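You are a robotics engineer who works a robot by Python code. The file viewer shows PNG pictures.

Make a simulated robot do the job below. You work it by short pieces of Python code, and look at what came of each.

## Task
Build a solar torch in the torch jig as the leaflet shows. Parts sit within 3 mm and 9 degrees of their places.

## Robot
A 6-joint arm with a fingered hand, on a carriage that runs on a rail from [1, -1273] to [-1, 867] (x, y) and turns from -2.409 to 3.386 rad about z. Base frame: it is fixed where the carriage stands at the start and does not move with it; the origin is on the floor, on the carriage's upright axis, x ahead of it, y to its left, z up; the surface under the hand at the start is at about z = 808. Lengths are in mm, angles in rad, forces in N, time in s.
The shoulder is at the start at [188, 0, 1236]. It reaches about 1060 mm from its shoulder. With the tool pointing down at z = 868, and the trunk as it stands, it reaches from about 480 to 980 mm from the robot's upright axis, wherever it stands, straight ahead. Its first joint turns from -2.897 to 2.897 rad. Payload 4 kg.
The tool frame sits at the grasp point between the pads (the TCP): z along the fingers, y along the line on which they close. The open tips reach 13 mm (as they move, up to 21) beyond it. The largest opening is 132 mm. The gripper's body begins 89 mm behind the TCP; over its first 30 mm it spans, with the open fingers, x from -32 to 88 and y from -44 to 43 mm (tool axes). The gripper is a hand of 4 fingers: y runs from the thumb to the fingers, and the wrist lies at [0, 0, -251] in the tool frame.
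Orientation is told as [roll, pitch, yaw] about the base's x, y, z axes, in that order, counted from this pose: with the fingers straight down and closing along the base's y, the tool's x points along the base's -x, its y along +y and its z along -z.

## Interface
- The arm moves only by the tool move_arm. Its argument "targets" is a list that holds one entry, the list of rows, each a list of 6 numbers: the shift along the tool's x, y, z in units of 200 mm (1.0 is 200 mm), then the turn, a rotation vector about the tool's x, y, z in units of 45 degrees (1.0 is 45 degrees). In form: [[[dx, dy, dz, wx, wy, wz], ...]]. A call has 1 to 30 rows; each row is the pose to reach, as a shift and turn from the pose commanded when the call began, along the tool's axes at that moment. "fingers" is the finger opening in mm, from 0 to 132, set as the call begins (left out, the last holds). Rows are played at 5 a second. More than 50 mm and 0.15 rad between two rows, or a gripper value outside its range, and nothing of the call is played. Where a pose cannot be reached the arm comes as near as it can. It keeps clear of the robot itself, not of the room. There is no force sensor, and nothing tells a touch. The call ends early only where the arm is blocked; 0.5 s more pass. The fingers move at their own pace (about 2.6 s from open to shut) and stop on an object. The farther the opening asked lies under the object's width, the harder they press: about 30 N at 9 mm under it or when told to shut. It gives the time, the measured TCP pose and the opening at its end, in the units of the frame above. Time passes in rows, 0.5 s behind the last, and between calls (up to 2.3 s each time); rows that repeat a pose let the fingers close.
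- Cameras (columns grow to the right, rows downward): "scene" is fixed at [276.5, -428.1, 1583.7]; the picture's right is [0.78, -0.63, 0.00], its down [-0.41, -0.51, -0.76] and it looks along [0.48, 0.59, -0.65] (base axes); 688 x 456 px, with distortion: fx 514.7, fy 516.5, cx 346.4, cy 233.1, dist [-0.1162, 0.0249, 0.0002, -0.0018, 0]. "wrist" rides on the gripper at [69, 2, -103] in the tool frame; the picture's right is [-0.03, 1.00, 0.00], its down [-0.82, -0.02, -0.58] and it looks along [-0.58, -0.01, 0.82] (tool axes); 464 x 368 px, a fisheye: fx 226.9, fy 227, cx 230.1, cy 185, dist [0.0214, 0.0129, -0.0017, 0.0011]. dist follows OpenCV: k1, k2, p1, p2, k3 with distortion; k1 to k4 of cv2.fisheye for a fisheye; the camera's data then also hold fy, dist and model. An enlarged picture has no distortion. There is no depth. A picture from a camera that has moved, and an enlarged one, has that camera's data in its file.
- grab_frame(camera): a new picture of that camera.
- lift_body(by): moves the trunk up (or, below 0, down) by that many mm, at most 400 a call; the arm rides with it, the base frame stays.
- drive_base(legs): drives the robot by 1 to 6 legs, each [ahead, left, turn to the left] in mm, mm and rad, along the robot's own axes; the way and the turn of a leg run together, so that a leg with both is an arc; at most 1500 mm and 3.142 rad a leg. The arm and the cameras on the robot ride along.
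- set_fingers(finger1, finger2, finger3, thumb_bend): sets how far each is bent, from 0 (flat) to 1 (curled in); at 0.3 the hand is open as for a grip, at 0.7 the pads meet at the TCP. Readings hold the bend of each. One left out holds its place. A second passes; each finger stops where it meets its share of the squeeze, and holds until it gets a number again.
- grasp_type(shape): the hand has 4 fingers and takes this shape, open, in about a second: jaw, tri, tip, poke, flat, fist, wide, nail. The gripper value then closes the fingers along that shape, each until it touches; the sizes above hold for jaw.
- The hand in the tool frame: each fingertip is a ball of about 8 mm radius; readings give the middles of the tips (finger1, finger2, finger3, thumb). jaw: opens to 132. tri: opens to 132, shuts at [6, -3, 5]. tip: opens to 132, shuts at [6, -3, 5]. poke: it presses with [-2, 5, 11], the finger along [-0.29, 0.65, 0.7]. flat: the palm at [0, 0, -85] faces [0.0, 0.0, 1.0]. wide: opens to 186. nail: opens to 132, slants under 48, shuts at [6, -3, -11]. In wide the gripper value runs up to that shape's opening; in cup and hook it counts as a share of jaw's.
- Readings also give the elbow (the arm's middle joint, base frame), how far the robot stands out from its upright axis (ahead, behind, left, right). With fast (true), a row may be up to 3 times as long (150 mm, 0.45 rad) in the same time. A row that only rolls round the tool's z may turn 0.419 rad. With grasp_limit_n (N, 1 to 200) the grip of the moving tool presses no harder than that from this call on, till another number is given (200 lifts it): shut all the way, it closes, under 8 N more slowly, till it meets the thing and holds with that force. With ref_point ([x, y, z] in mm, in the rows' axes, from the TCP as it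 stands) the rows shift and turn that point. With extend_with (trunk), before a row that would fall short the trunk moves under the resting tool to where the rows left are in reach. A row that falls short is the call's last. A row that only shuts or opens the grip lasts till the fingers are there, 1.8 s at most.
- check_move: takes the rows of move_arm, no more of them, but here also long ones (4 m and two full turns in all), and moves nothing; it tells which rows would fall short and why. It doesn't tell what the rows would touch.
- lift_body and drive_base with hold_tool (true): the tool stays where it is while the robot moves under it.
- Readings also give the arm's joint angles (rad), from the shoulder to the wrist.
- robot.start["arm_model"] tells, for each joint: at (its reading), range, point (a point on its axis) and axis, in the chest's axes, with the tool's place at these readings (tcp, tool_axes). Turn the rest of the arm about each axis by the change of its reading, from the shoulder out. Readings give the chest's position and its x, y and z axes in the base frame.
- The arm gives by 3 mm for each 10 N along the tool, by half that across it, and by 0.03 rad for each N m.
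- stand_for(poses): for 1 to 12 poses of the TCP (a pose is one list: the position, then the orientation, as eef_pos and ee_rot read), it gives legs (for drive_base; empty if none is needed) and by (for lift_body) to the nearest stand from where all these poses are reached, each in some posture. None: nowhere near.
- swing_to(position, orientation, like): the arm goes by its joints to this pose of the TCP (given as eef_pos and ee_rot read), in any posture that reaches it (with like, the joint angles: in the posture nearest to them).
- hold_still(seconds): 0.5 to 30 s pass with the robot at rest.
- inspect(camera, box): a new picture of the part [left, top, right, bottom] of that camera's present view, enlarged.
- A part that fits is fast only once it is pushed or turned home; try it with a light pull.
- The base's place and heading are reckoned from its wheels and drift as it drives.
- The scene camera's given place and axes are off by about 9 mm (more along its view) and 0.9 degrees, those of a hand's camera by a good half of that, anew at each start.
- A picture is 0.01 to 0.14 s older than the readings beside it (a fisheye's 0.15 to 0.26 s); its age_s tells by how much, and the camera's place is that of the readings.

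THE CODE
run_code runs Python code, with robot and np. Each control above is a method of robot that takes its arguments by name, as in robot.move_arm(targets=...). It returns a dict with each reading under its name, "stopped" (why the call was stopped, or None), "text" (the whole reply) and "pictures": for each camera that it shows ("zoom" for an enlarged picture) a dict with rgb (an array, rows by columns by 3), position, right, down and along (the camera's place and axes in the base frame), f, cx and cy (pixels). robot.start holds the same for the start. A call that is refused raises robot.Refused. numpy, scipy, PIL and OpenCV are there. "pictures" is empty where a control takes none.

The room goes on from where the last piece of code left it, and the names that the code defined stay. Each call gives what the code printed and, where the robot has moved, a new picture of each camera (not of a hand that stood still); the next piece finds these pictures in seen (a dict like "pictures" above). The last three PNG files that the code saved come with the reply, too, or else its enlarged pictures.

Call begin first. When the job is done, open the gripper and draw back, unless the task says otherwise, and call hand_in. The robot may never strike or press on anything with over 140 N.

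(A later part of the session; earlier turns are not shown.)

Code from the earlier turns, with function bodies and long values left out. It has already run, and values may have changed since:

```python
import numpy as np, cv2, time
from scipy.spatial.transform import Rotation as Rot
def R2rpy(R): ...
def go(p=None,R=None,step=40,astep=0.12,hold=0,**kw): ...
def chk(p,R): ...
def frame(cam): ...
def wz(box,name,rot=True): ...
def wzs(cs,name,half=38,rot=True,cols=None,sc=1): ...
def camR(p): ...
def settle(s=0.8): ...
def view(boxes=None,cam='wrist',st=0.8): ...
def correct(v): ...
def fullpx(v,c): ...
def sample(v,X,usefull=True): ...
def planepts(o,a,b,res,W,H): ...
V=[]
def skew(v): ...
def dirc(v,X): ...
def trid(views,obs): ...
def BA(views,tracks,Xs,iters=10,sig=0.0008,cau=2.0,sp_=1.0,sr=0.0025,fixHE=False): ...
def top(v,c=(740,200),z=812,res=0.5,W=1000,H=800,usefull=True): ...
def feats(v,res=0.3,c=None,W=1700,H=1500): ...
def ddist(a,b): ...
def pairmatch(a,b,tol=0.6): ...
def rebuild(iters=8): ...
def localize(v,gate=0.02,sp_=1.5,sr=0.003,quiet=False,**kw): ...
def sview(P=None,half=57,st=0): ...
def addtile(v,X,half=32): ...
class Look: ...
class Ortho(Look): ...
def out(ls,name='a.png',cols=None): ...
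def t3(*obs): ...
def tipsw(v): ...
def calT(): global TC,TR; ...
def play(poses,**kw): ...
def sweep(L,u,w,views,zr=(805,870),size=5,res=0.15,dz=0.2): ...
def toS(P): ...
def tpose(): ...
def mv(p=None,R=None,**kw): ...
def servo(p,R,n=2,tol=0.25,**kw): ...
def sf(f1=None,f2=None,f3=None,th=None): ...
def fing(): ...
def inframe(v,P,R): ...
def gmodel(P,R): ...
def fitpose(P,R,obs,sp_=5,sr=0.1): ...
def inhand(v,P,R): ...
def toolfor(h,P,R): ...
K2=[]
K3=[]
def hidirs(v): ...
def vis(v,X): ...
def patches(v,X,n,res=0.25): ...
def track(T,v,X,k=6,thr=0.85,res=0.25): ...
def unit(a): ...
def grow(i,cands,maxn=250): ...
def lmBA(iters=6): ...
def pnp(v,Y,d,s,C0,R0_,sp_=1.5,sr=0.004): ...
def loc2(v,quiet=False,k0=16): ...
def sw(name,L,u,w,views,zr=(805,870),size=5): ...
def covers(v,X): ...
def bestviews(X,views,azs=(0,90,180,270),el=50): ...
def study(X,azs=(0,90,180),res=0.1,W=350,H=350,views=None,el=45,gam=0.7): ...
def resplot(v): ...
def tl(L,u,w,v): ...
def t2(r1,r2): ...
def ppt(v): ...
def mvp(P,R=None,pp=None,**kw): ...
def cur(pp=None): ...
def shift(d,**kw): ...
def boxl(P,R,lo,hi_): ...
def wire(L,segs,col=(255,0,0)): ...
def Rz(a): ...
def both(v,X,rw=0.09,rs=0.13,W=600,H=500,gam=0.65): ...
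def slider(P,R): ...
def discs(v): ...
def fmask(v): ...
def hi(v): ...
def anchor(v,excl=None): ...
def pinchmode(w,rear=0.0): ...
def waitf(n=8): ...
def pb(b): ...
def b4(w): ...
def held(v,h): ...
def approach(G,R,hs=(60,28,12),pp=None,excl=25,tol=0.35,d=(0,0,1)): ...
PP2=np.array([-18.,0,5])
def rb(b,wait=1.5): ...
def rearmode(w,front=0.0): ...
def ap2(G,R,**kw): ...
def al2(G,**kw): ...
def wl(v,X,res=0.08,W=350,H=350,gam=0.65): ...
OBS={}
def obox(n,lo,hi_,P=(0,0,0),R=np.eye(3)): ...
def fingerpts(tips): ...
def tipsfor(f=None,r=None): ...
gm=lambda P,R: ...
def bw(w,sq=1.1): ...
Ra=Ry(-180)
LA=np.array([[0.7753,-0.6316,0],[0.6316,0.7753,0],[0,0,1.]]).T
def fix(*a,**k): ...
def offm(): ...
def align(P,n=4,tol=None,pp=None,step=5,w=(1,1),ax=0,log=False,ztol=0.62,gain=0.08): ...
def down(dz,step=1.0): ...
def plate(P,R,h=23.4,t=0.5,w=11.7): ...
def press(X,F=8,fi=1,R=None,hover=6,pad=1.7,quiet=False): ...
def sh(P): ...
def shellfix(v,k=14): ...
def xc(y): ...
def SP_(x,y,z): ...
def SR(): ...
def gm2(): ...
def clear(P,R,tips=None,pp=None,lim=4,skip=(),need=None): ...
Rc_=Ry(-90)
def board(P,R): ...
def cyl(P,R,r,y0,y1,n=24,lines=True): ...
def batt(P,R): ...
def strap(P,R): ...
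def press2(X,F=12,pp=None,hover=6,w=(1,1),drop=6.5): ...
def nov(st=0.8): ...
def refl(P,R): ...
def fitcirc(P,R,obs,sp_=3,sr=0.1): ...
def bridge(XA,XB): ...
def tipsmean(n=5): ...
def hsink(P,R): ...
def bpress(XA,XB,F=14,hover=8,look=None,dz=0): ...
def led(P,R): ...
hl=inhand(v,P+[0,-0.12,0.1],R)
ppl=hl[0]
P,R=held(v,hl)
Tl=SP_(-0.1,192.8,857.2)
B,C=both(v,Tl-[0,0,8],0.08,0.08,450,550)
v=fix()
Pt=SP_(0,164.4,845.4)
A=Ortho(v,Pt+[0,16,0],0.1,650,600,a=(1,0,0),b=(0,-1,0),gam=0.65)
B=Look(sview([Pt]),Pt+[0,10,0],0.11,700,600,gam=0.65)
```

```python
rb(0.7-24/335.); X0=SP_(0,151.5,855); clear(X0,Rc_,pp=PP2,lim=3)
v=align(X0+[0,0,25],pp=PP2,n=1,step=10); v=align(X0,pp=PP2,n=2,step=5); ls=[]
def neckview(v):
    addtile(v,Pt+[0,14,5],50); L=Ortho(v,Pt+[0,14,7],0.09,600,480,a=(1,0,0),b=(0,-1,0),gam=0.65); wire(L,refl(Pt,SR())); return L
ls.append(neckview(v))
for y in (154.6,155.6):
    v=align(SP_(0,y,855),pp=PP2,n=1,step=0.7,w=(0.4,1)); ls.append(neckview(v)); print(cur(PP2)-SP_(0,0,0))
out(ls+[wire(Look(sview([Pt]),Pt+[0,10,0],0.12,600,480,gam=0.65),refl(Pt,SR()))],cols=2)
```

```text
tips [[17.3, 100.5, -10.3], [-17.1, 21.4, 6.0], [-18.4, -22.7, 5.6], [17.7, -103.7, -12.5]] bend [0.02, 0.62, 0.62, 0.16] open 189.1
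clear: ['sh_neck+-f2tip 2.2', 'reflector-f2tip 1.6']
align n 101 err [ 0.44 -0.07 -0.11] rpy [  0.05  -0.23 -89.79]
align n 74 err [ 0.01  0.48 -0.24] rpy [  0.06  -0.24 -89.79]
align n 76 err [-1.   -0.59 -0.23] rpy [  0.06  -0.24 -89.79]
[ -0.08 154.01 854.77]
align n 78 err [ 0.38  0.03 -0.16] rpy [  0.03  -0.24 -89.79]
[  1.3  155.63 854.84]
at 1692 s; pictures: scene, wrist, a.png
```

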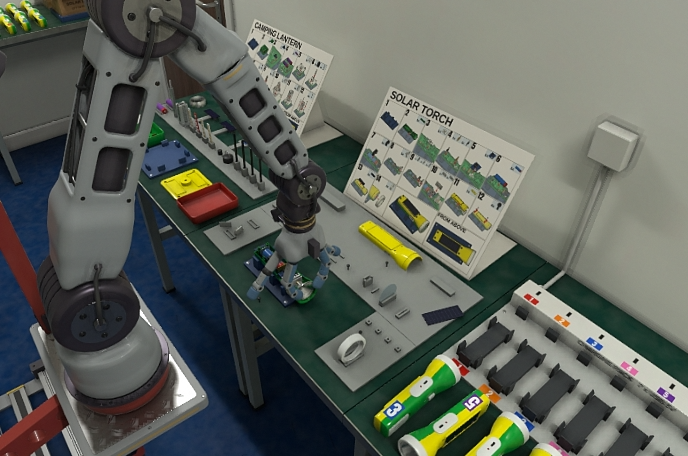

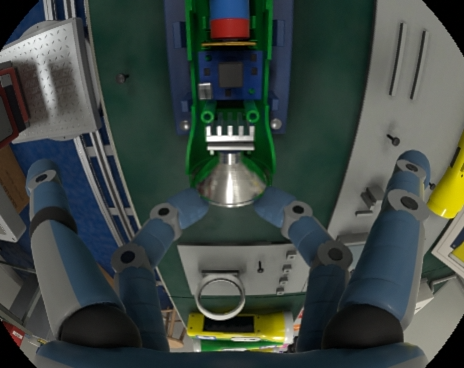

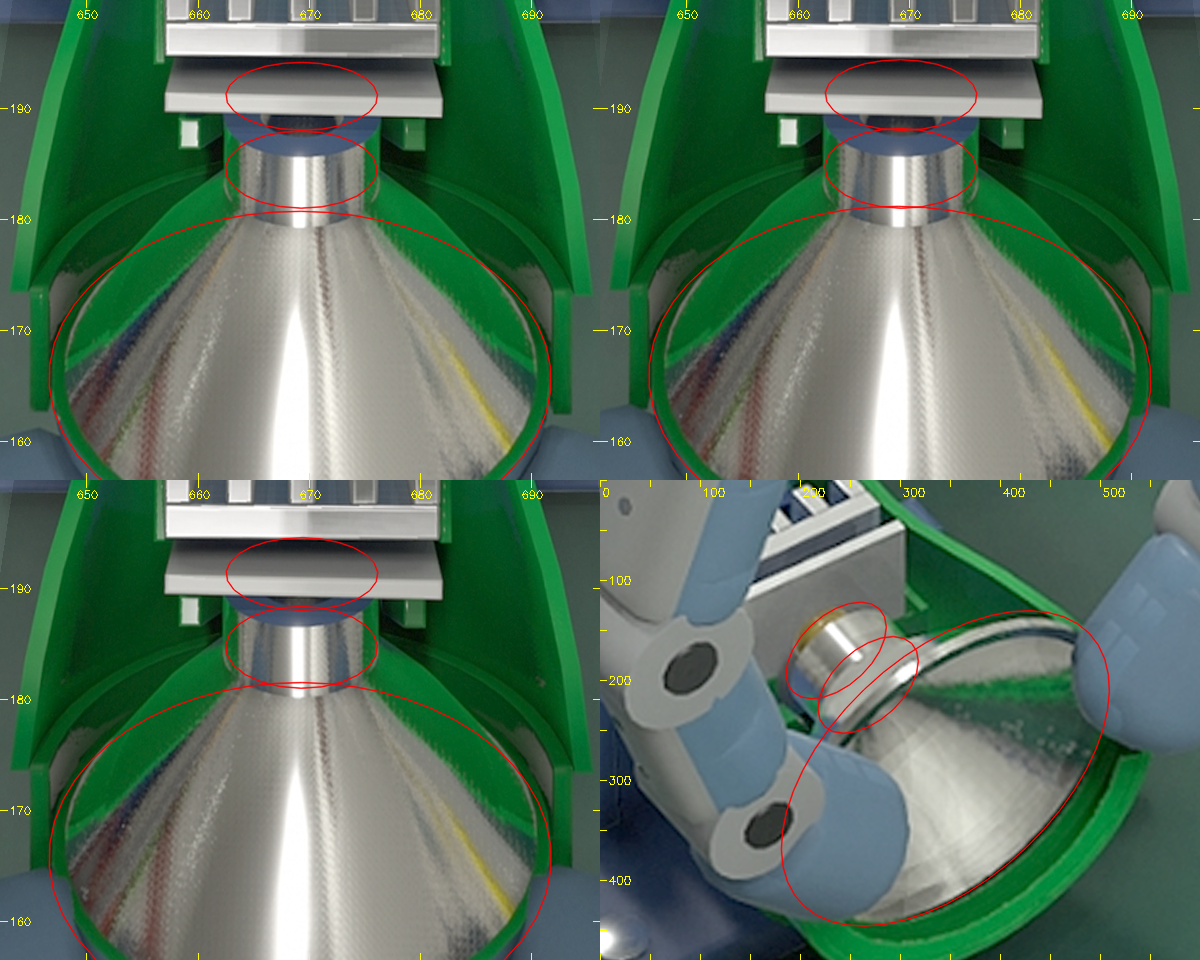

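```python
go(tpose()[0]+LA@np.array([1,1,0])-LA@offm(),step=0.7); v=fix(quiet=True); print(cur(PP2)-SP_(0,0,0)); A=neckview(v)
shift([0,-6,0],step=2); shift([0,-25,45],step=12); v=fix(); shellfix(v); Pt=SP_(0,164.4,845.4)
addtile(v,Pt+[0,12,0],55); B=Ortho(v,Pt+[0,16,0],0.1,650,600,a=(1,0,0),b=(0,-1,0),gam=0.65); wire(B,refl(Pt,SR()))
out([A,B]); print(v['C']-Pt)
```

```text
[  2.76 155.8  854.8 ]
loc 104/395 med 0.00065 sd 0.05 tool [670.83 143.01 904.4 ] [  0.06  -0.2  -89.78] -cmd [-1.16  1.64 -1.81]
shell n 11 shift [ 0.43 -0.26] yaw 0.01 med 0.07
[  2.16  49.11 161.08]
at 1697 s; pictures: scene, wrist, a.png
```

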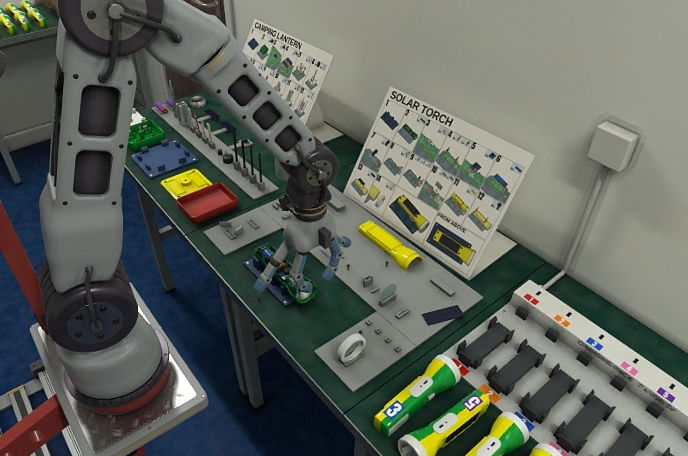

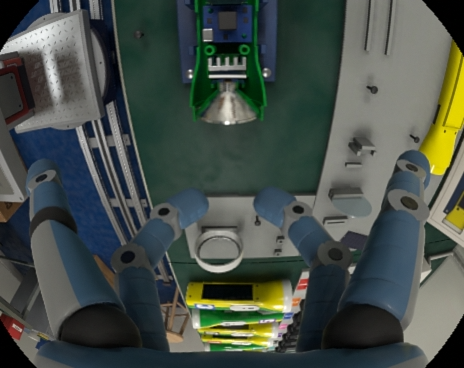

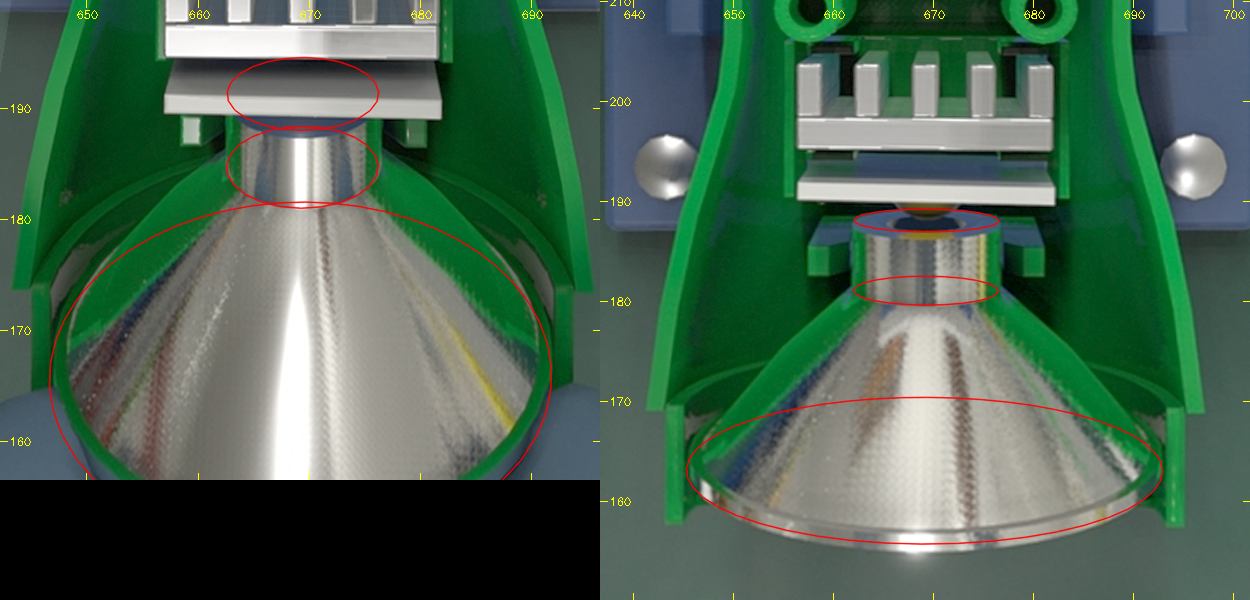

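```python
Pn=np.array([803.7,63.9,833.5])
def lens(P,R,r=23.7): return cyl(P,R,r,-1,1,48,False)
mvp([700,110,925],Rc_,pp=PP2); mvp(Pn+[0,0,62],Rc_,pp=PP2); rb(bw(47)-0.035); waitf(); v=fix()
B,C=both(v,Pn,0.12,0.13,480,450)
ls=[B,C]+study(Pn,(270,0,180),res=0.12,W=480,H=450,views=K2+K3+V,el=50,gam=0.7); LNv=ls
for L in ls: wire(L,lens(Pn,np.eye(3)))
out(ls,cols=3)
```

```text
tips [[17.3, 100.5, -10.3], [-17.8, 36.4, 5.0], [-17.9, -37.3, 6.3], [17.9, -103.6, -13.4]] bend [0.02, 0.53, 0.52, 0.11] open 189.2
loc 134/498 med 0.00049 sd 0.03 tool [802.95  83.59 899.99] [  0.05  -0.2  -89.79] -cmd [-1.91  3.33 -2.32]
cams [(-16, -10, 163), (34, -60, 164), (44, -12, 163), (-144, -10, 168)]
at 1703 s; pictures: scene, wrist, a.png
```

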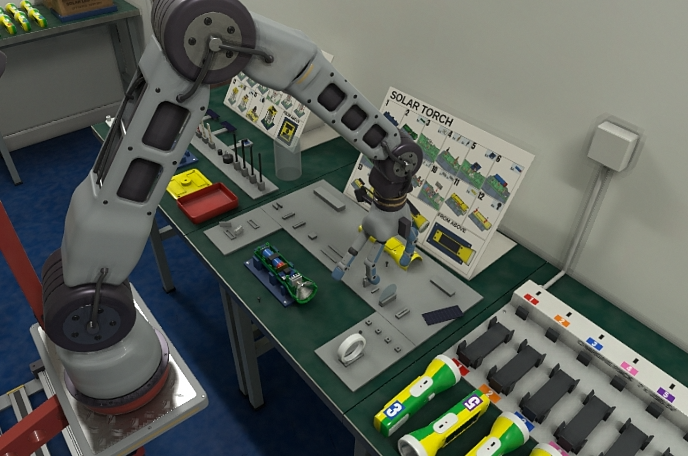

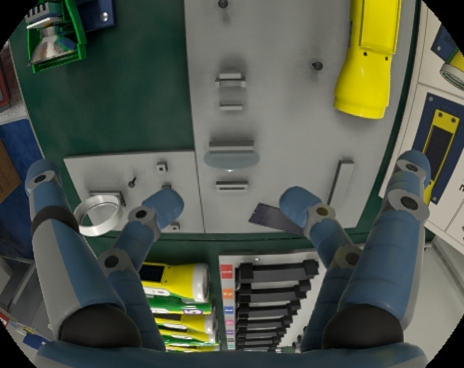

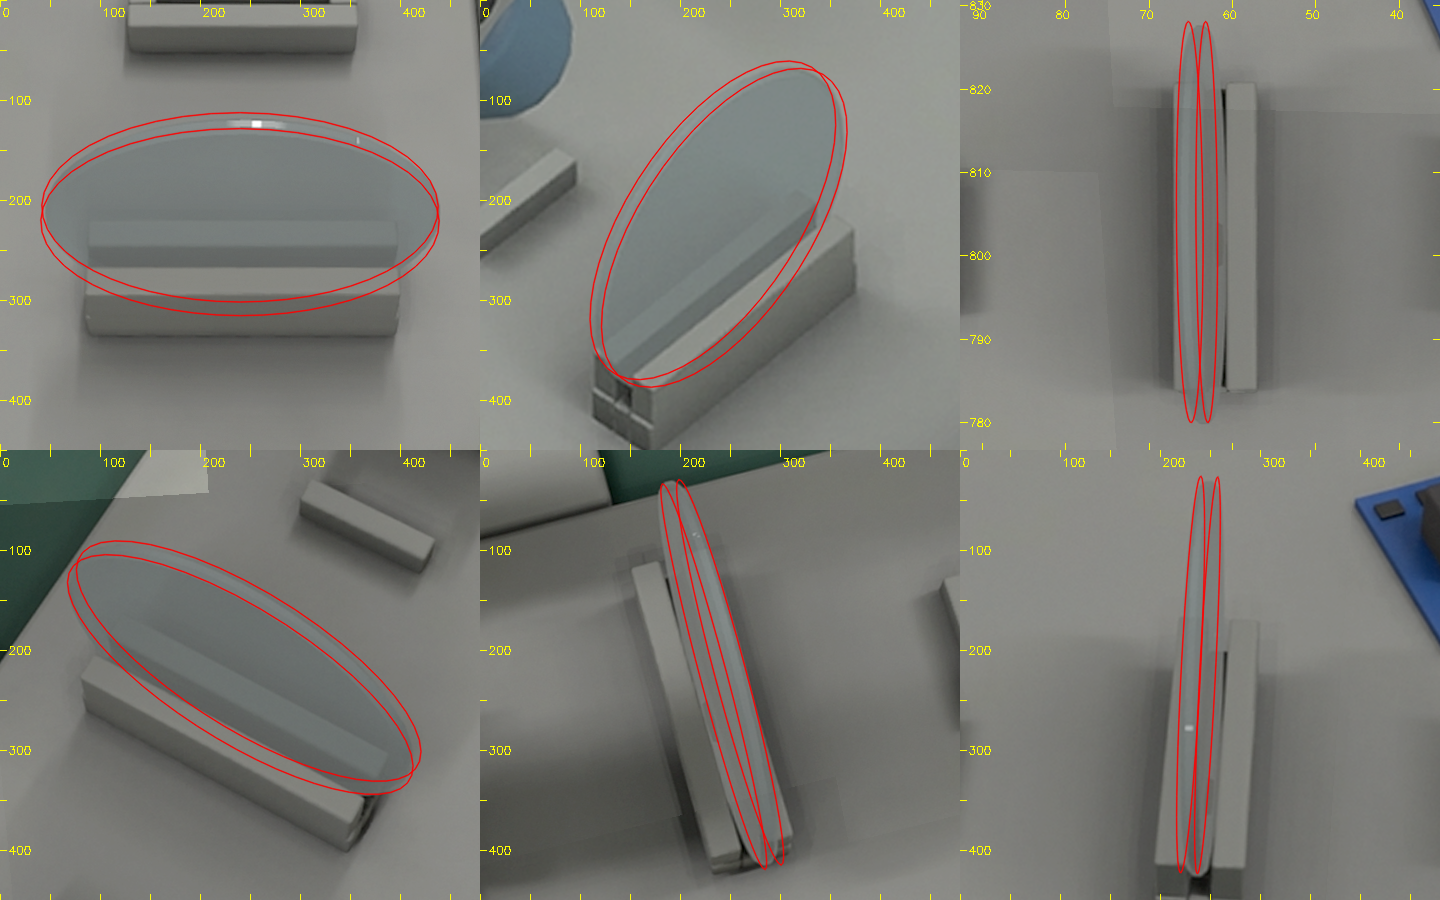

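```python
def tint(L):
    im=sample(L.v,planepts(L.X,L.a,L.b,L.res,L.W,L.H))[0].astype(np.float32); im=cv2.GaussianBlur(im,(0,0),1.0)+4
    r=np.log(im[...,2]/im[...,0]); g=np.log(im.mean(2)); r=(r-np.median(r))*1500+70; g=(g-np.median(g))*260+120
    L.im=np.ascontiguousarray(np.clip(np.stack([g,g,g],2)*0.6+np.stack([0*r,r*0.3,r*0.7],2),0,255).astype(np.uint8)); return L
Pn=np.array([803.65,63.95,833.3]); Rn=Rot.from_euler('x',-1.5,degrees=True).as_matrix()
ls=[Ortho(LNv[0].v,Pn,0.09,600,600,a=(1,0,0),b=(0,0,-1)),Ortho(LNv[1].v,Pn,0.09,600,600,a=(1,0,0),b=(0,0,-1)),Look(LNv[2].v,Pn,0.08,260,640,up=(1,0,0)),Look(LNv[4].v,Pn,0.08,260,640,up=(1,0,0)),Look(LNv[5].v,Pn,0.08,260,640)]
for L in ls:
    tint(L)
    for c in lens(Pn,Rn,23.5): L.dots(c,r=0.7)
out(ls[:2]); out(ls[2:],'b.png')
```

```text
at 1703 s; pictures: a.png, b.png
```

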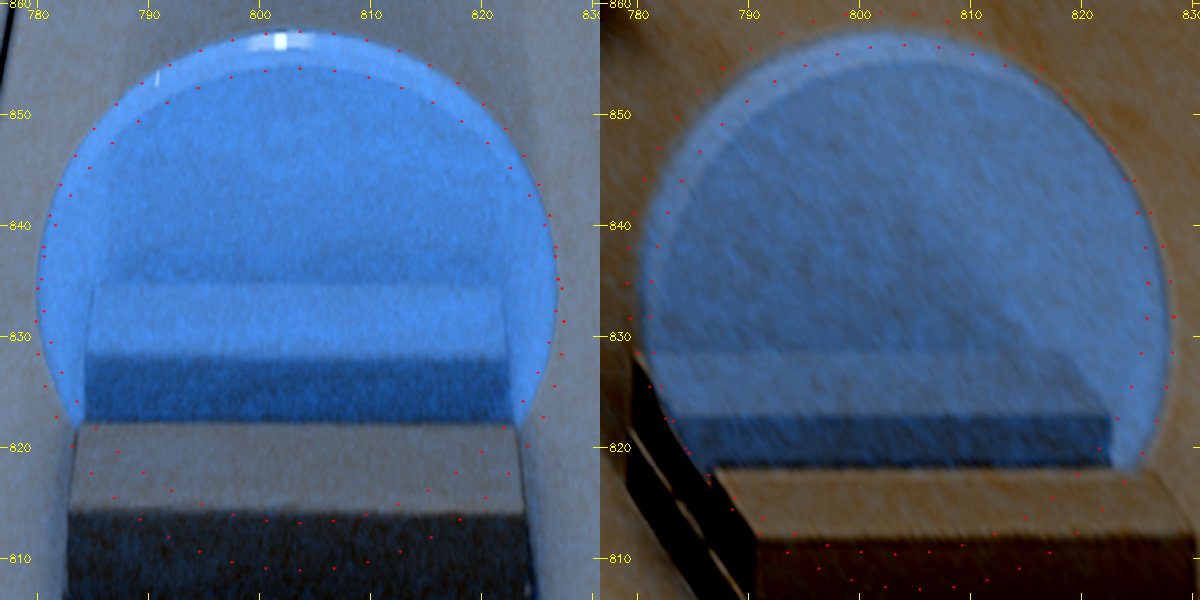

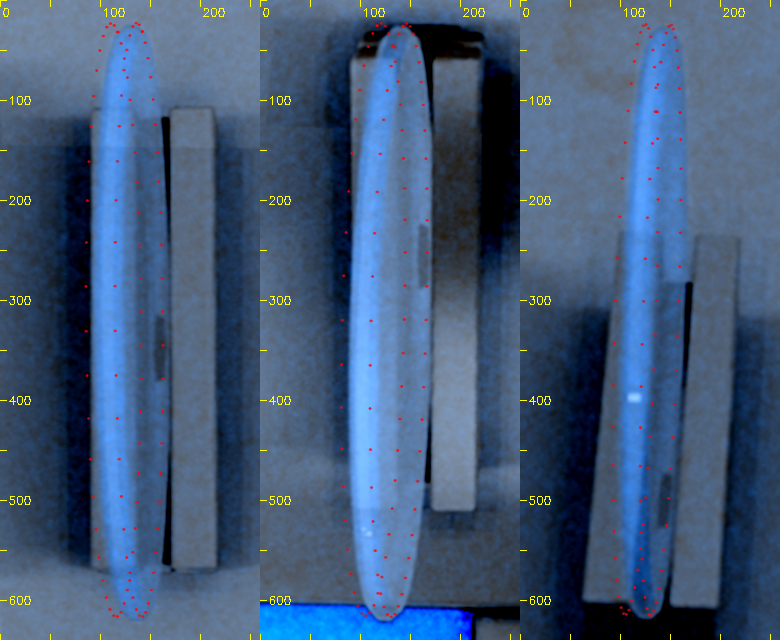

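```python
Pn=np.array([803.47,63.58,832.9]); Rn=np.eye(3)
def lens(P,R,r=23.4): return cyl(P,R,r,-1.1,1.1,48,False)
Gn=Pn+[0,0,4.6]; clear(Gn,Rc_,pp=PP2,skip=('lens',),need=2)
anchor(v,(Gn,35)); v=ap2(Gn,Rc_,hs=(35,15),excl=35); v=al2(Gn,w=(0.25,1),step=3)
A,B=both(v,Gn,0.12,0.14)
for L in (A,B): wire(L,lens(Pn,Rn))
out([A,B]); fing()
```

```text
clear: ok
align n 183 err [-0.15 -0.38  0.74] rpy [  0.     0.51 -90.29]
align n 146 err [-0.09 -0.35 -0.07] rpy [  0.     0.53 -90.29]
tips [[17.3, 100.5, -10.3], [-19.0, 36.8, 6.2], [-17.9, -37.3, 6.3], [17.9, -103.6, -13.4]] bend [0.02, 0.52, 0.52, 0.11] open 189.1
at 1710 s; pictures: scene, wrist, a.png
```

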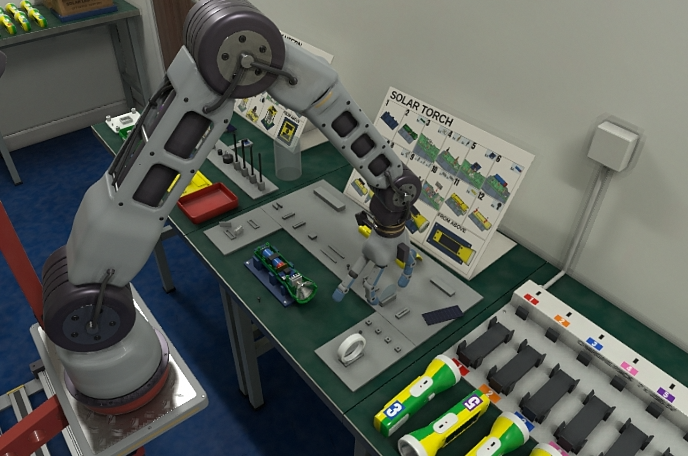

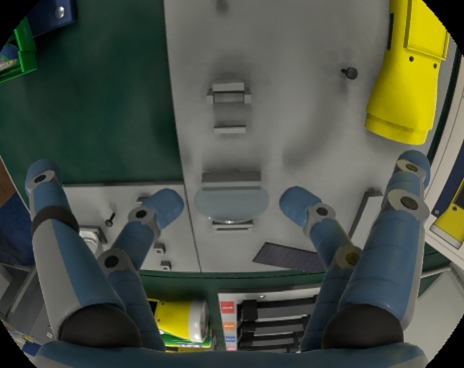

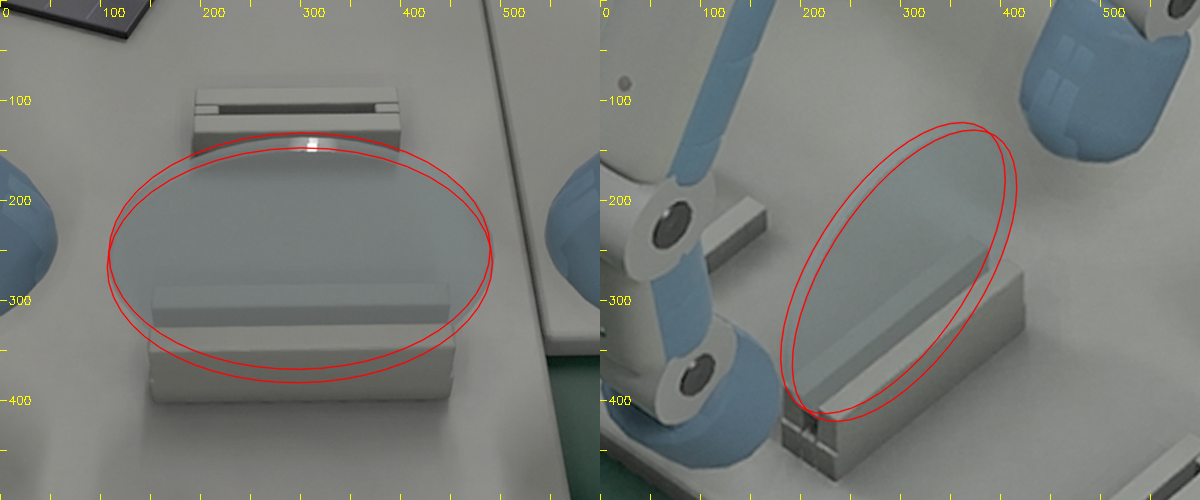

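```python
Pn=Pn+[0,0.15,0]; Gn=Pn+[0,0,4.6]; v=al2(Gn,w=(0.15,1),step=2); ls=[]
print(bw(46.2))
for b in (0.548,0.562,0.574):
    rb(b); v=nov(0); ls.append(wire(wl(v,Gn,0.13,460,400),lens(Pn,Rn)))
out(ls); out([wire(Look(sview([Pn]),Pn,0.13,500,450),lens(Pn,Rn))],'b.png')
```

```text
align n 139 err [-0.86  0.13 -0.07] rpy [ -0.     0.53 -90.29]
0.5653731343283581
tips [[17.3, 100.5, -10.3], [-17.4, 35.0, 7.1], [-18.5, -35.3, 6.3], [17.9, -102.6, -13.5]] bend [0.02, 0.54, 0.54, 0.11] open 189.1
tips [[17.3, 100.5, -10.3], [-18.2, 31.3, 5.6], [-18.3, -30.9, 6.5], [17.9, -102.6, -13.5]] bend [0.02, 0.56, 0.56, 0.12] open 189.1
tips [[17.3, 100.5, -10.3], [-18.1, 30.0, 5.2], [-18.3, -30.6, 4.8], [17.9, -102.6, -13.5]] bend [0.02, 0.57, 0.57, 0.13] open 189.1
at 1719 s; pictures: scene, wrist, a.png, b.png
```

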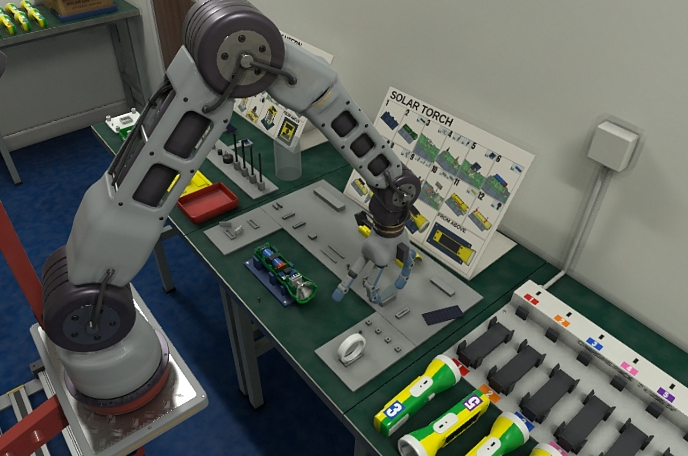

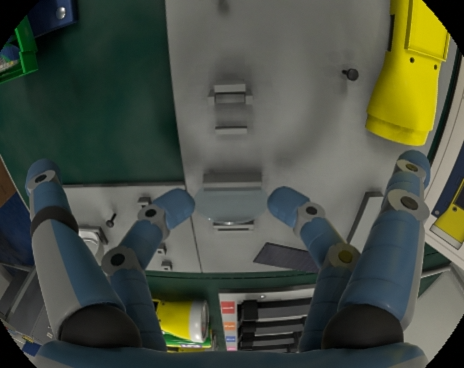

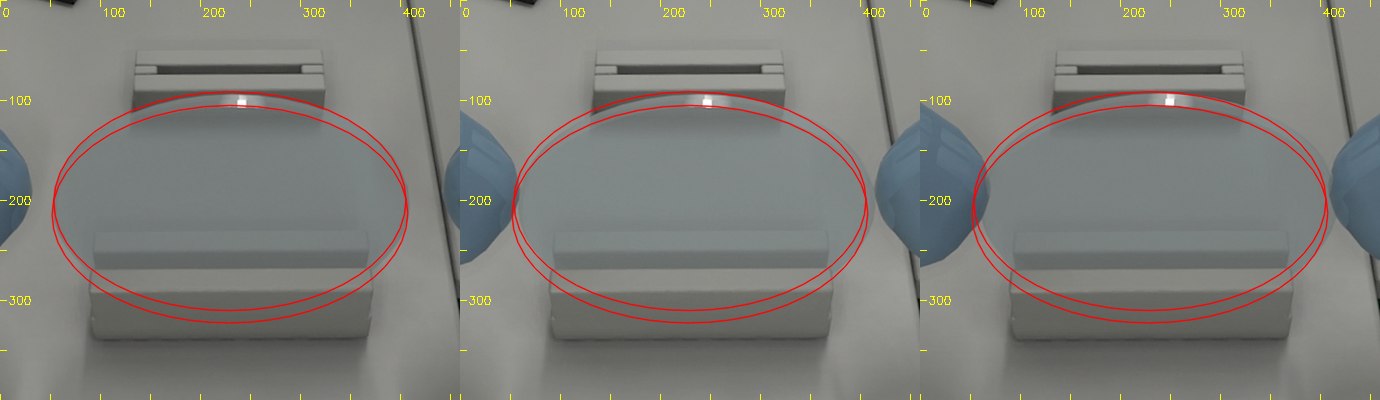

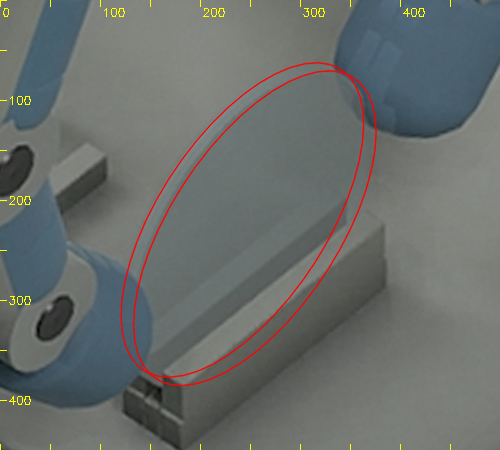

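```python
rb(0.585); v=fix(quiet=True); hn=inhand(v,Pn+[-1.0,0,0],Rn); P,R=held(v,hn); A=wire(wl(v,P,0.11,520,450),lens(P,R))
shift([0,0,4],step=1.5); v=fix(quiet=True); P,R=held(v,hn); B,C=both(v,P,0.11,0.13,480,450)
for L in (B,C): wire(L,lens(P,R))
out([A,B,C])
```

```text
tips [[17.3, 100.5, -10.3], [-18.1, 29.0, 5.3], [-17.7, -29.5, 6.4], [17.9, -102.6, -13.5]] bend [0.02, 0.57, 0.57, 0.13] open 189.1
at 1724 s; pictures: scene, wrist, a.png
```

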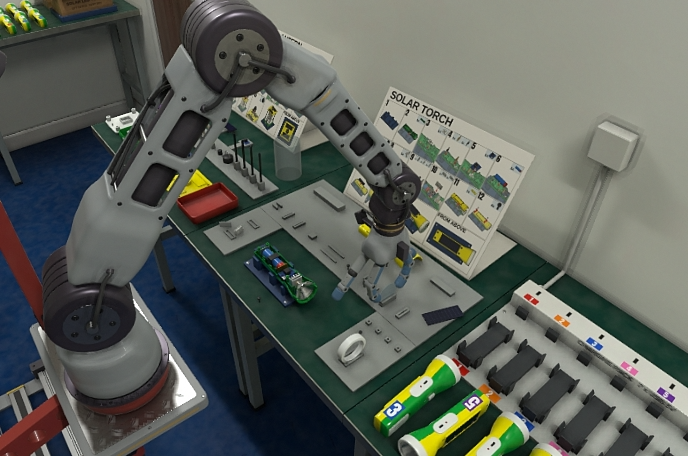

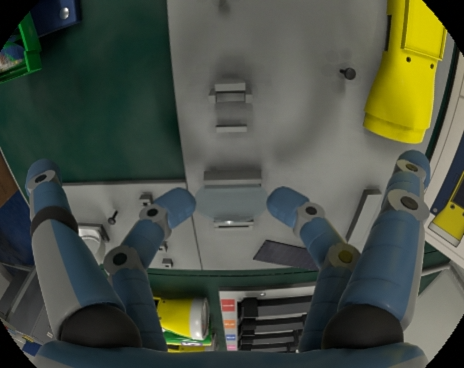

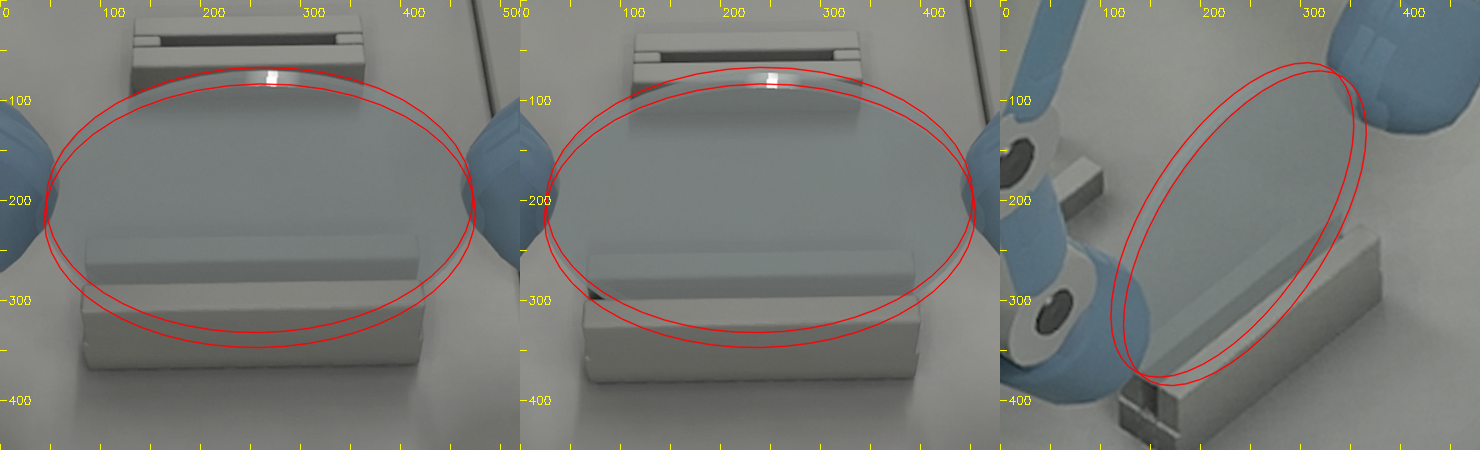

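```python
for k in range(5): OBS.pop('lens%d'%k,None)
shift([0,0,16],step=3); ppn=hn[0]; Tn=SP_(0,160.55,845.4); _,Rt_=toolfor(hn,Tn,SR()); print(np.degrees(R2rpy(Rt_)))
mvp(cur(ppn)+[0,0,20],pp=ppn,step=10); mvp([740,90,880],Rt_,pp=ppn,step=14); mvp(Tn+[0,-30,30],Rt_,pp=ppn,step=14)
v=fix(); shellfix(v); P,R=held(v,hn); A,B=both(v,P,0.085,0.1,680,620)
for L in (A,B):
    for c in lens(P,R): L.dots(c,r=0.7)
out([A,B]); fing()
```

```text
[ -0.     0.51 -90.61]
loc 111/385 med 0.00071 sd 0.04 tool [670.83 147.15 885.36] [ -0.03   0.48 -90.29] -cmd [-1.24  1.64 -1.92]
shell n 9 shift [ 0.37 -0.26] yaw 0.09 med 0.05
tips [[17.3, 100.5, -10.3], [-18.1, 29.0, 5.3], [-17.7, -29.5, 6.4], [17.9, -102.6, -13.5]] bend [0.02, 0.57, 0.57, 0.13] open 189.1
at 1730 s; pictures: scene, wrist, a.png
```

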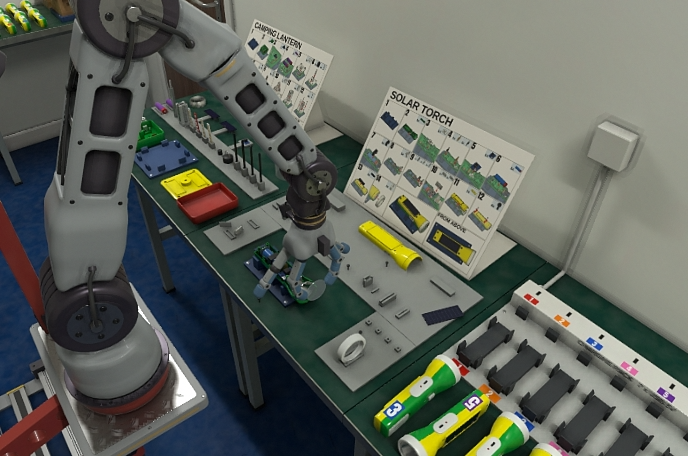

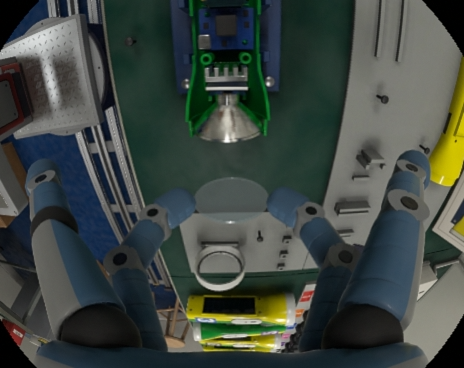

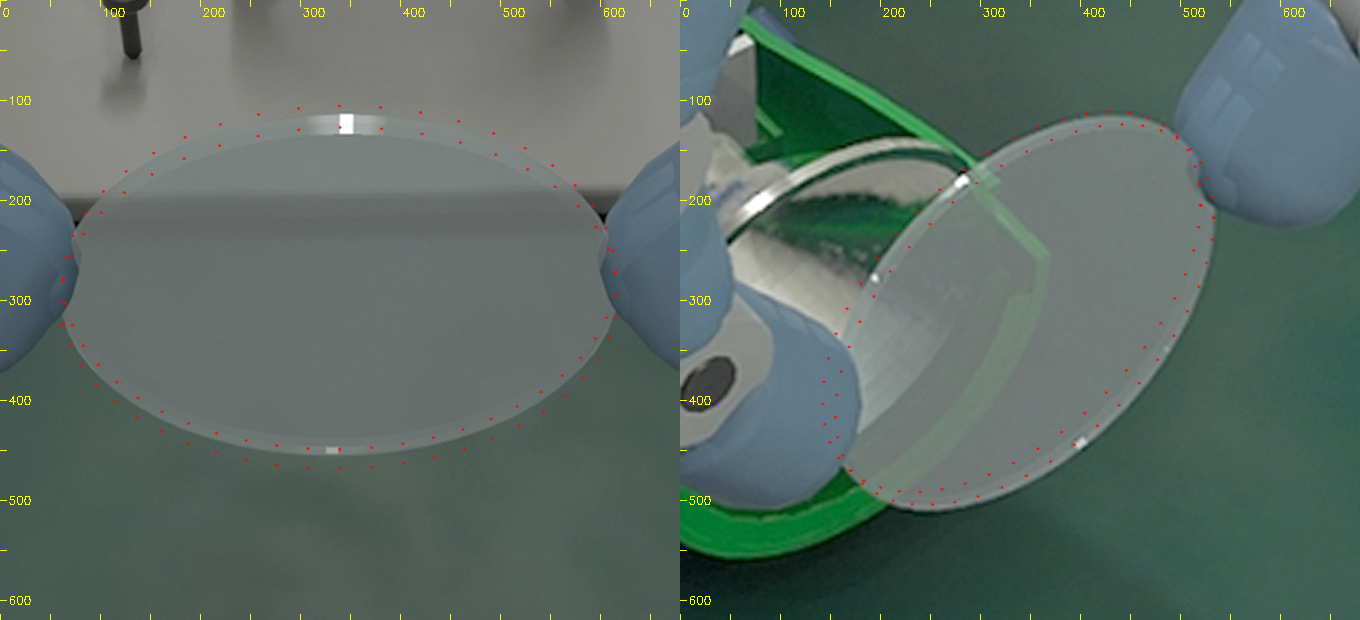

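```python
P1,R1=fitcirc(P,R,[(A,23.4,-1.05,[(340,114),(200,137),(480,135)]),(A,23.4,1.05,[(340,135),(335,456),(150,411),(520,409),(75,340),(603,336)]),(B,23.4,1.05,[(250,207),(430,114),(190,280)]),(B,23.4,-1.05,[(402,449),(250,512),(521,290)])])
for L in (A,B):
    L.draw()
    for c in lens(P1,R1): L.dots(c,r=0.7)
out([A,B]); print(R1[:,1],cur(PP2)-P1)
```

```text
fit [-0.07 -0.68 -0.38] [-2.19  2.15  0.8 ] res [ 1.5 -0.2  2.2  1.3  0.1  3.2  1.8  2.4  0.7 -2.7 -0.3 -1.3 -2.9 -2.6 -0.8]
[-0.01  1.   -0.04] [0.23 0.81 5.08]
at 1730 s; pictures: a.png
```

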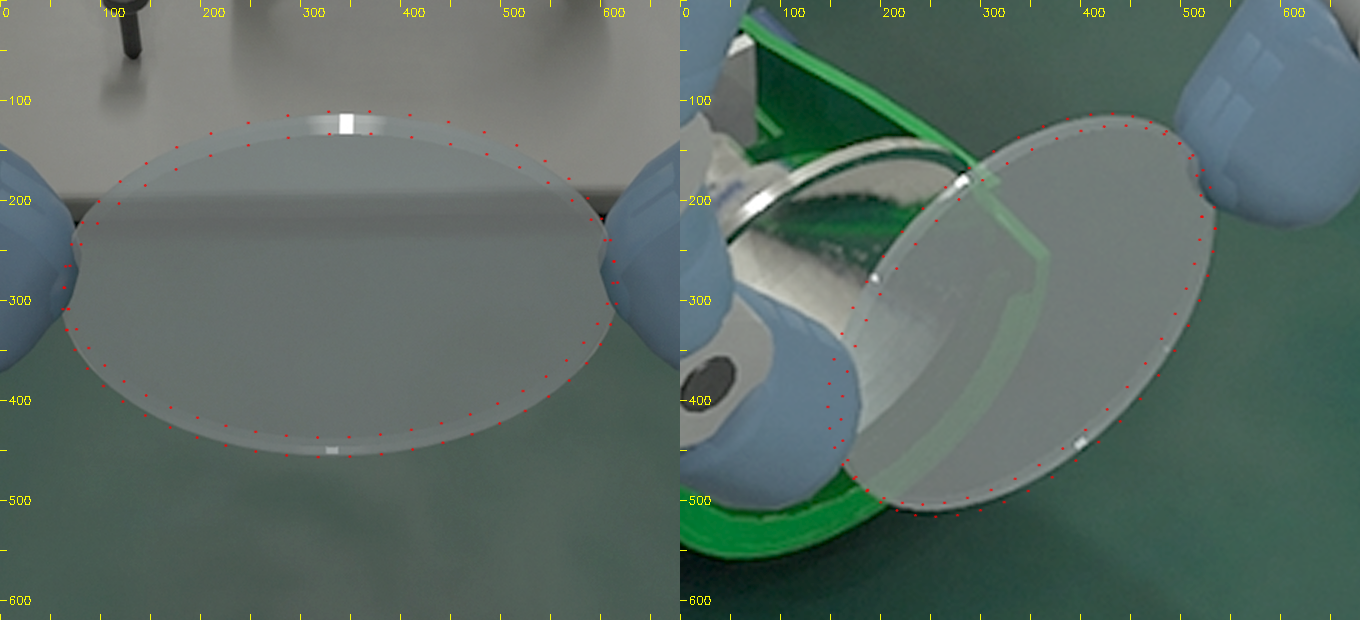

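```python
libW='''
def sil(L,P,R,r,h,angs,sign,half=12):
    """strongest edge along the normal near the predicted circle"""
    im=cv2.GaussianBlur(sample(L.v,planepts(L.X,L.a,L.b,L.res,L.W,L.H))[0].astype(np.float32),(0,0),1.0); o=[]
    for a in np.radians(angs):
        f=lambda a:L.px(P+R@np.array([r*np.cos(a),sign*h,r*np.sin(a)]))[0]; c=f(a); t=unit(f(a+0.01)-c); n=np.array([t[1],-t[0]])
        if n@(c-L.px(P)[0])<0: n=-n
        s=np.arange(-half,half+0.1,0.5); G=c+s[:,None,None]*n+np.arange(-6,7)[None,:,None]*t
        p=cv2.remap(im,G[...,0].astype(np.float32),G[...,1].astype(np.float32),cv2.INTER_LINEAR).mean(1); g=np.linalg.norm(p[2:]-p[:-2],axis=1)
        k=max(i for i in range(len(g)) if g[i]>=0.6*g.max() and g[i]>=g[max(i-1,0)] and g[i]>=g[min(i+1,len(g)-1)]); o.append(tuple(c+s[k+1]*n))
    return o
'''
exec(libW); open('lib.py','a').write(libW)
ob=[(A,-1,sil(A,P1,R1,23.4,0.8,[45,55,65,115,125,135],-1)),(A,1,sil(A,P1,R1,23.4,0.8,[-20,-35,-50,-70,-110,-130,-145,-160],1)),(B,1,sil(B,P1,R1,23.4,0.8,[50,60,70,80,90],1)),(B,-1,sil(B,P1,R1,23.4,0.8,[-15,-30,-45,-70,-85,-100,-115],-1))]
for h,r in ((1.05,23.4),(0.7,23.4),(0.4,23.4),(0.6,23.5),(0.8,23.25)):
    print(h,r,end=' '); Pf,Rf=fitcirc(P,R,[(L,r,s*h,p) for L,s,p in ob])
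for L in (A,B): L.draw()
for L,s,p in ob:
    for q in p: cv2.circle(L.im,(int(q[0]),int(q[1])),2,(255,0,0),-1)
out([A,B])
```

```text
1.05 23.4 fit [-0.1  -0.5  -0.24] [-1.75  2.6   0.08] res [ 0.3  0.6  1.3  2.2  3.1  1.9  1.3  2.1  2.   1.8  2.   2.2  2.4  1.9 -0.2 -1.5 -2.1 -2.3 -2.3 -1.4 -1.4 -1.6 -2.1 -2.  -2.3 -2.2]
0.7 23.4 fit [ 0.02 -0.52 -0.23] [-1.66  1.94 -0.07] res [-0.1 -0.1  0.3  0.3  1.1 -0.   0.2  0.6  0.3  0.1  0.2  0.4  0.6  0.2  0.3 -0.3 -0.5 -0.5 -0.3 -0.6 -0.3 -0.2 -0.4 -0.1 -0.3 -0.3]
0.4 23.4 fit [ 0.12 -0.54 -0.22] [-1.61 -2.22 -0.16] res [-0.5 -0.8 -0.6 -1.3 -0.6 -1.7 -0.8 -0.7 -1.1 -1.4 -1.3 -1.1 -1.  -1.3  0.8  0.7  0.8  1.1  1.5  0.1  0.7  0.9  1.1  1.5  1.3  1.4]
0.6 23.5 fit [ 0.02 -0.52 -0.26] [-1.66  1.88 -0.09] res [ 0.  -0.1  0.2  0.2  1.   0.   0.3  0.6  0.3 -0.1  0.1  0.4  0.6  0.4  0.1 -0.4 -0.5 -0.4 -0.1 -0.6 -0.2 -0.1 -0.3 -0.1 -0.4 -0.5]
0.8 23.25 fit [ 0.04 -0.52 -0.2 ] [-1.66  0.22 -0.05] res [-0.4 -0.3  0.2  0.2  0.9 -0.4 -0.1  0.4  0.2 -0.   0.1  0.2  0.2 -0.4  0.8 -0.  -0.3 -0.4 -0.2 -0.4 -0.2 -0.2 -0.2  0.1 -0.   0.3]
at 1730 s; pictures: a.png
```

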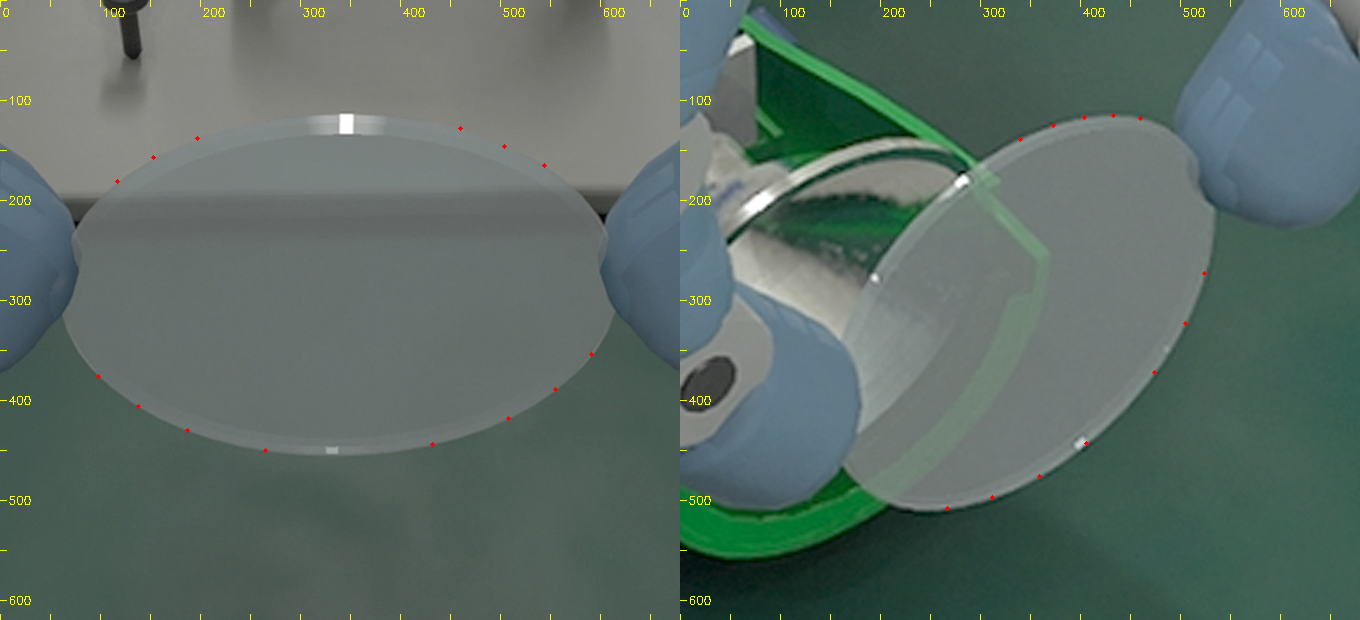

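```python
Pf,Rf=fitcirc(P,R,[(L,23.35,s*0.73,p) for L,s,p in ob]); Rf=Rot.from_rotvec(np.cross([0,1,0],Rf[:,1])).as_matrix()
hn=inhand(v,Pf,Rf); ppn=hn[0]; Tn=SP_(0,160.55,845.4); _,Rt_=toolfor(hn,Tn,SR()); print(np.degrees(R2rpy(Rt_)))
mvp(Tn+[0,-8,30],Rt_,pp=ppn,step=10); v=fix(); shellfix(v); Tn=SP_(0,160.55,845.4); anchor(v,(Tn,40)); P,R=held(v,hn); print(np.degrees(Rot.from_matrix(R@SR().T).as_rotvec()))
v=align(Tn+[0,0,22],pp=ppn,n=2,w=(0.3,1),step=4); anchor(v,(Tn,40)); v=align(Tn+[0,0,7],pp=ppn,n=3,w=(0.3,1),step=3); shellfix(v)
P,R=held(v,hn); A,B=both(v,P,0.09,0.1,680,620)
for L in (A,B):
    for c in cyl(P,R,23.35,-0.73,0.73,48,False): L.dots(c,r=0.7)
    L.dots(gm2(),(0,255,255))
out([A,B]); print(P-SP_(0,160.55,845.4))
```

```text
fit [ 0.03 -0.52 -0.22] [-1.66  0.73 -0.06] res [-0.2 -0.2  0.2  0.3  1.  -0.2  0.1  0.5  0.3  0.   0.2  0.3  0.4 -0.1  0.5 -0.2 -0.4 -0.4 -0.2 -0.5 -0.2 -0.2 -0.3 -0.  -0.2 -0.1]
[ -0.03   2.17 -90.47]
loc 122/377 med 0.00065 sd 0.04 tool [669.98 170.74 886.55] [ -0.19   2.07 -90.82] -cmd [-0.77  1.79 -1.38]
shell n 8 shift [ 0.5  -0.13] yaw -0.03 med 0.05
[-0.1   0.16 -0.21]
align n 140 err [-0.7   0.18  0.33] rpy [ -0.18   2.08 -90.8 ]
align n 131 err [-0.59  0.26  0.44] rpy [ -0.17   2.06 -90.8 ]
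shell: too few 3
[-0.59  0.26  7.44]
at 1737 s; pictures: scene, wrist, a.png
```

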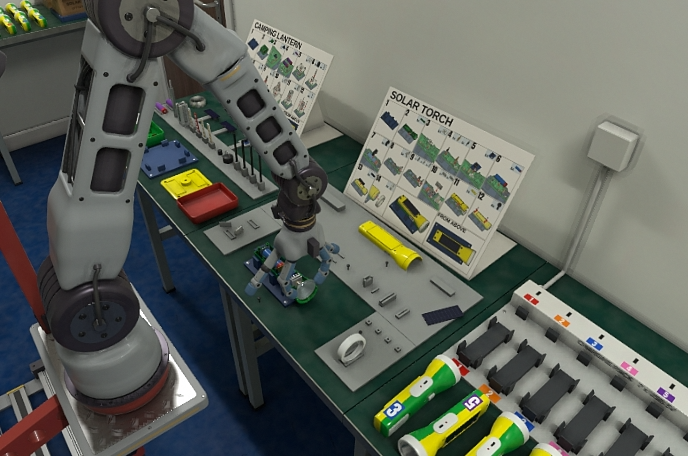

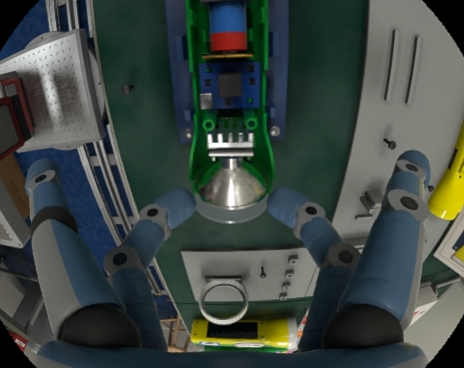

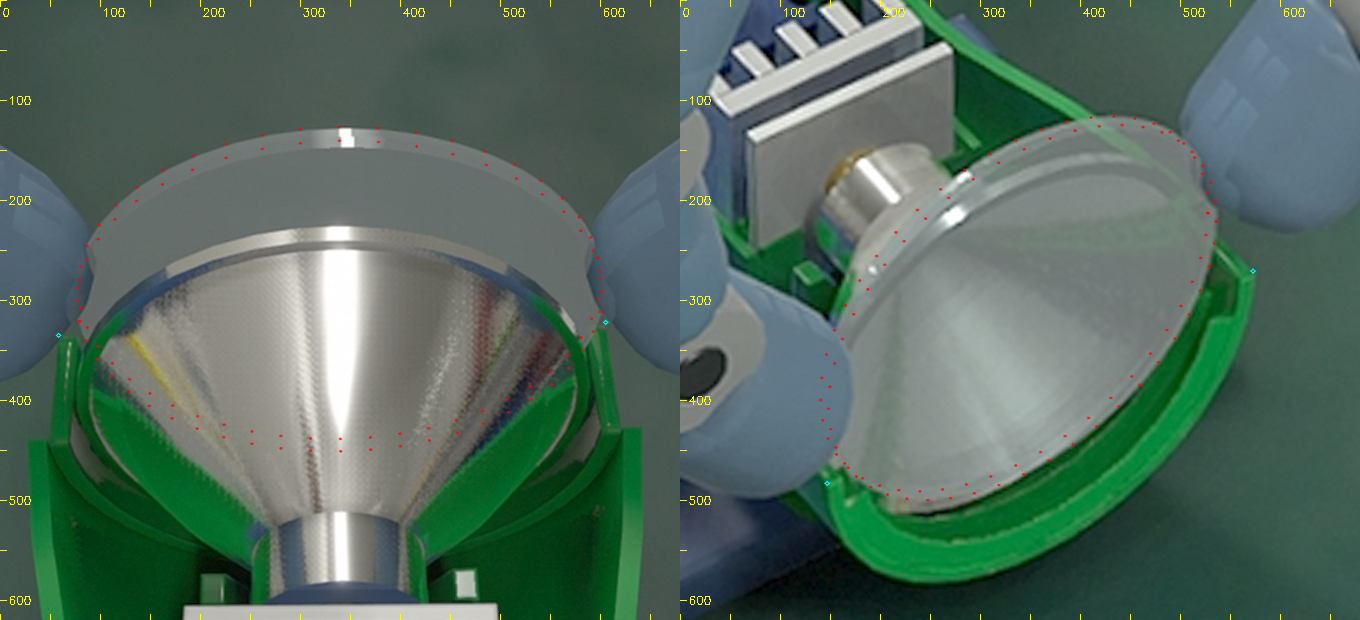

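```python
ls=[]
for d in (4,2):
    down(d); v=fix(quiet=True); P,R=held(v,hn); print(P-Tn); A,B=both(v,P,0.1,0.11,620,500)
    for L in (A,B):
        for c in cyl(P,R,23.35,-0.73,0.73,48,False): L.dots(c,r=0.7)
    ls+=[A,B]
out(ls,cols=2)
```

```text
[-0.53  0.34  4.02]
[-0.74  0.05  2.52]
at 1741 s; pictures: scene, wrist, a.png
```

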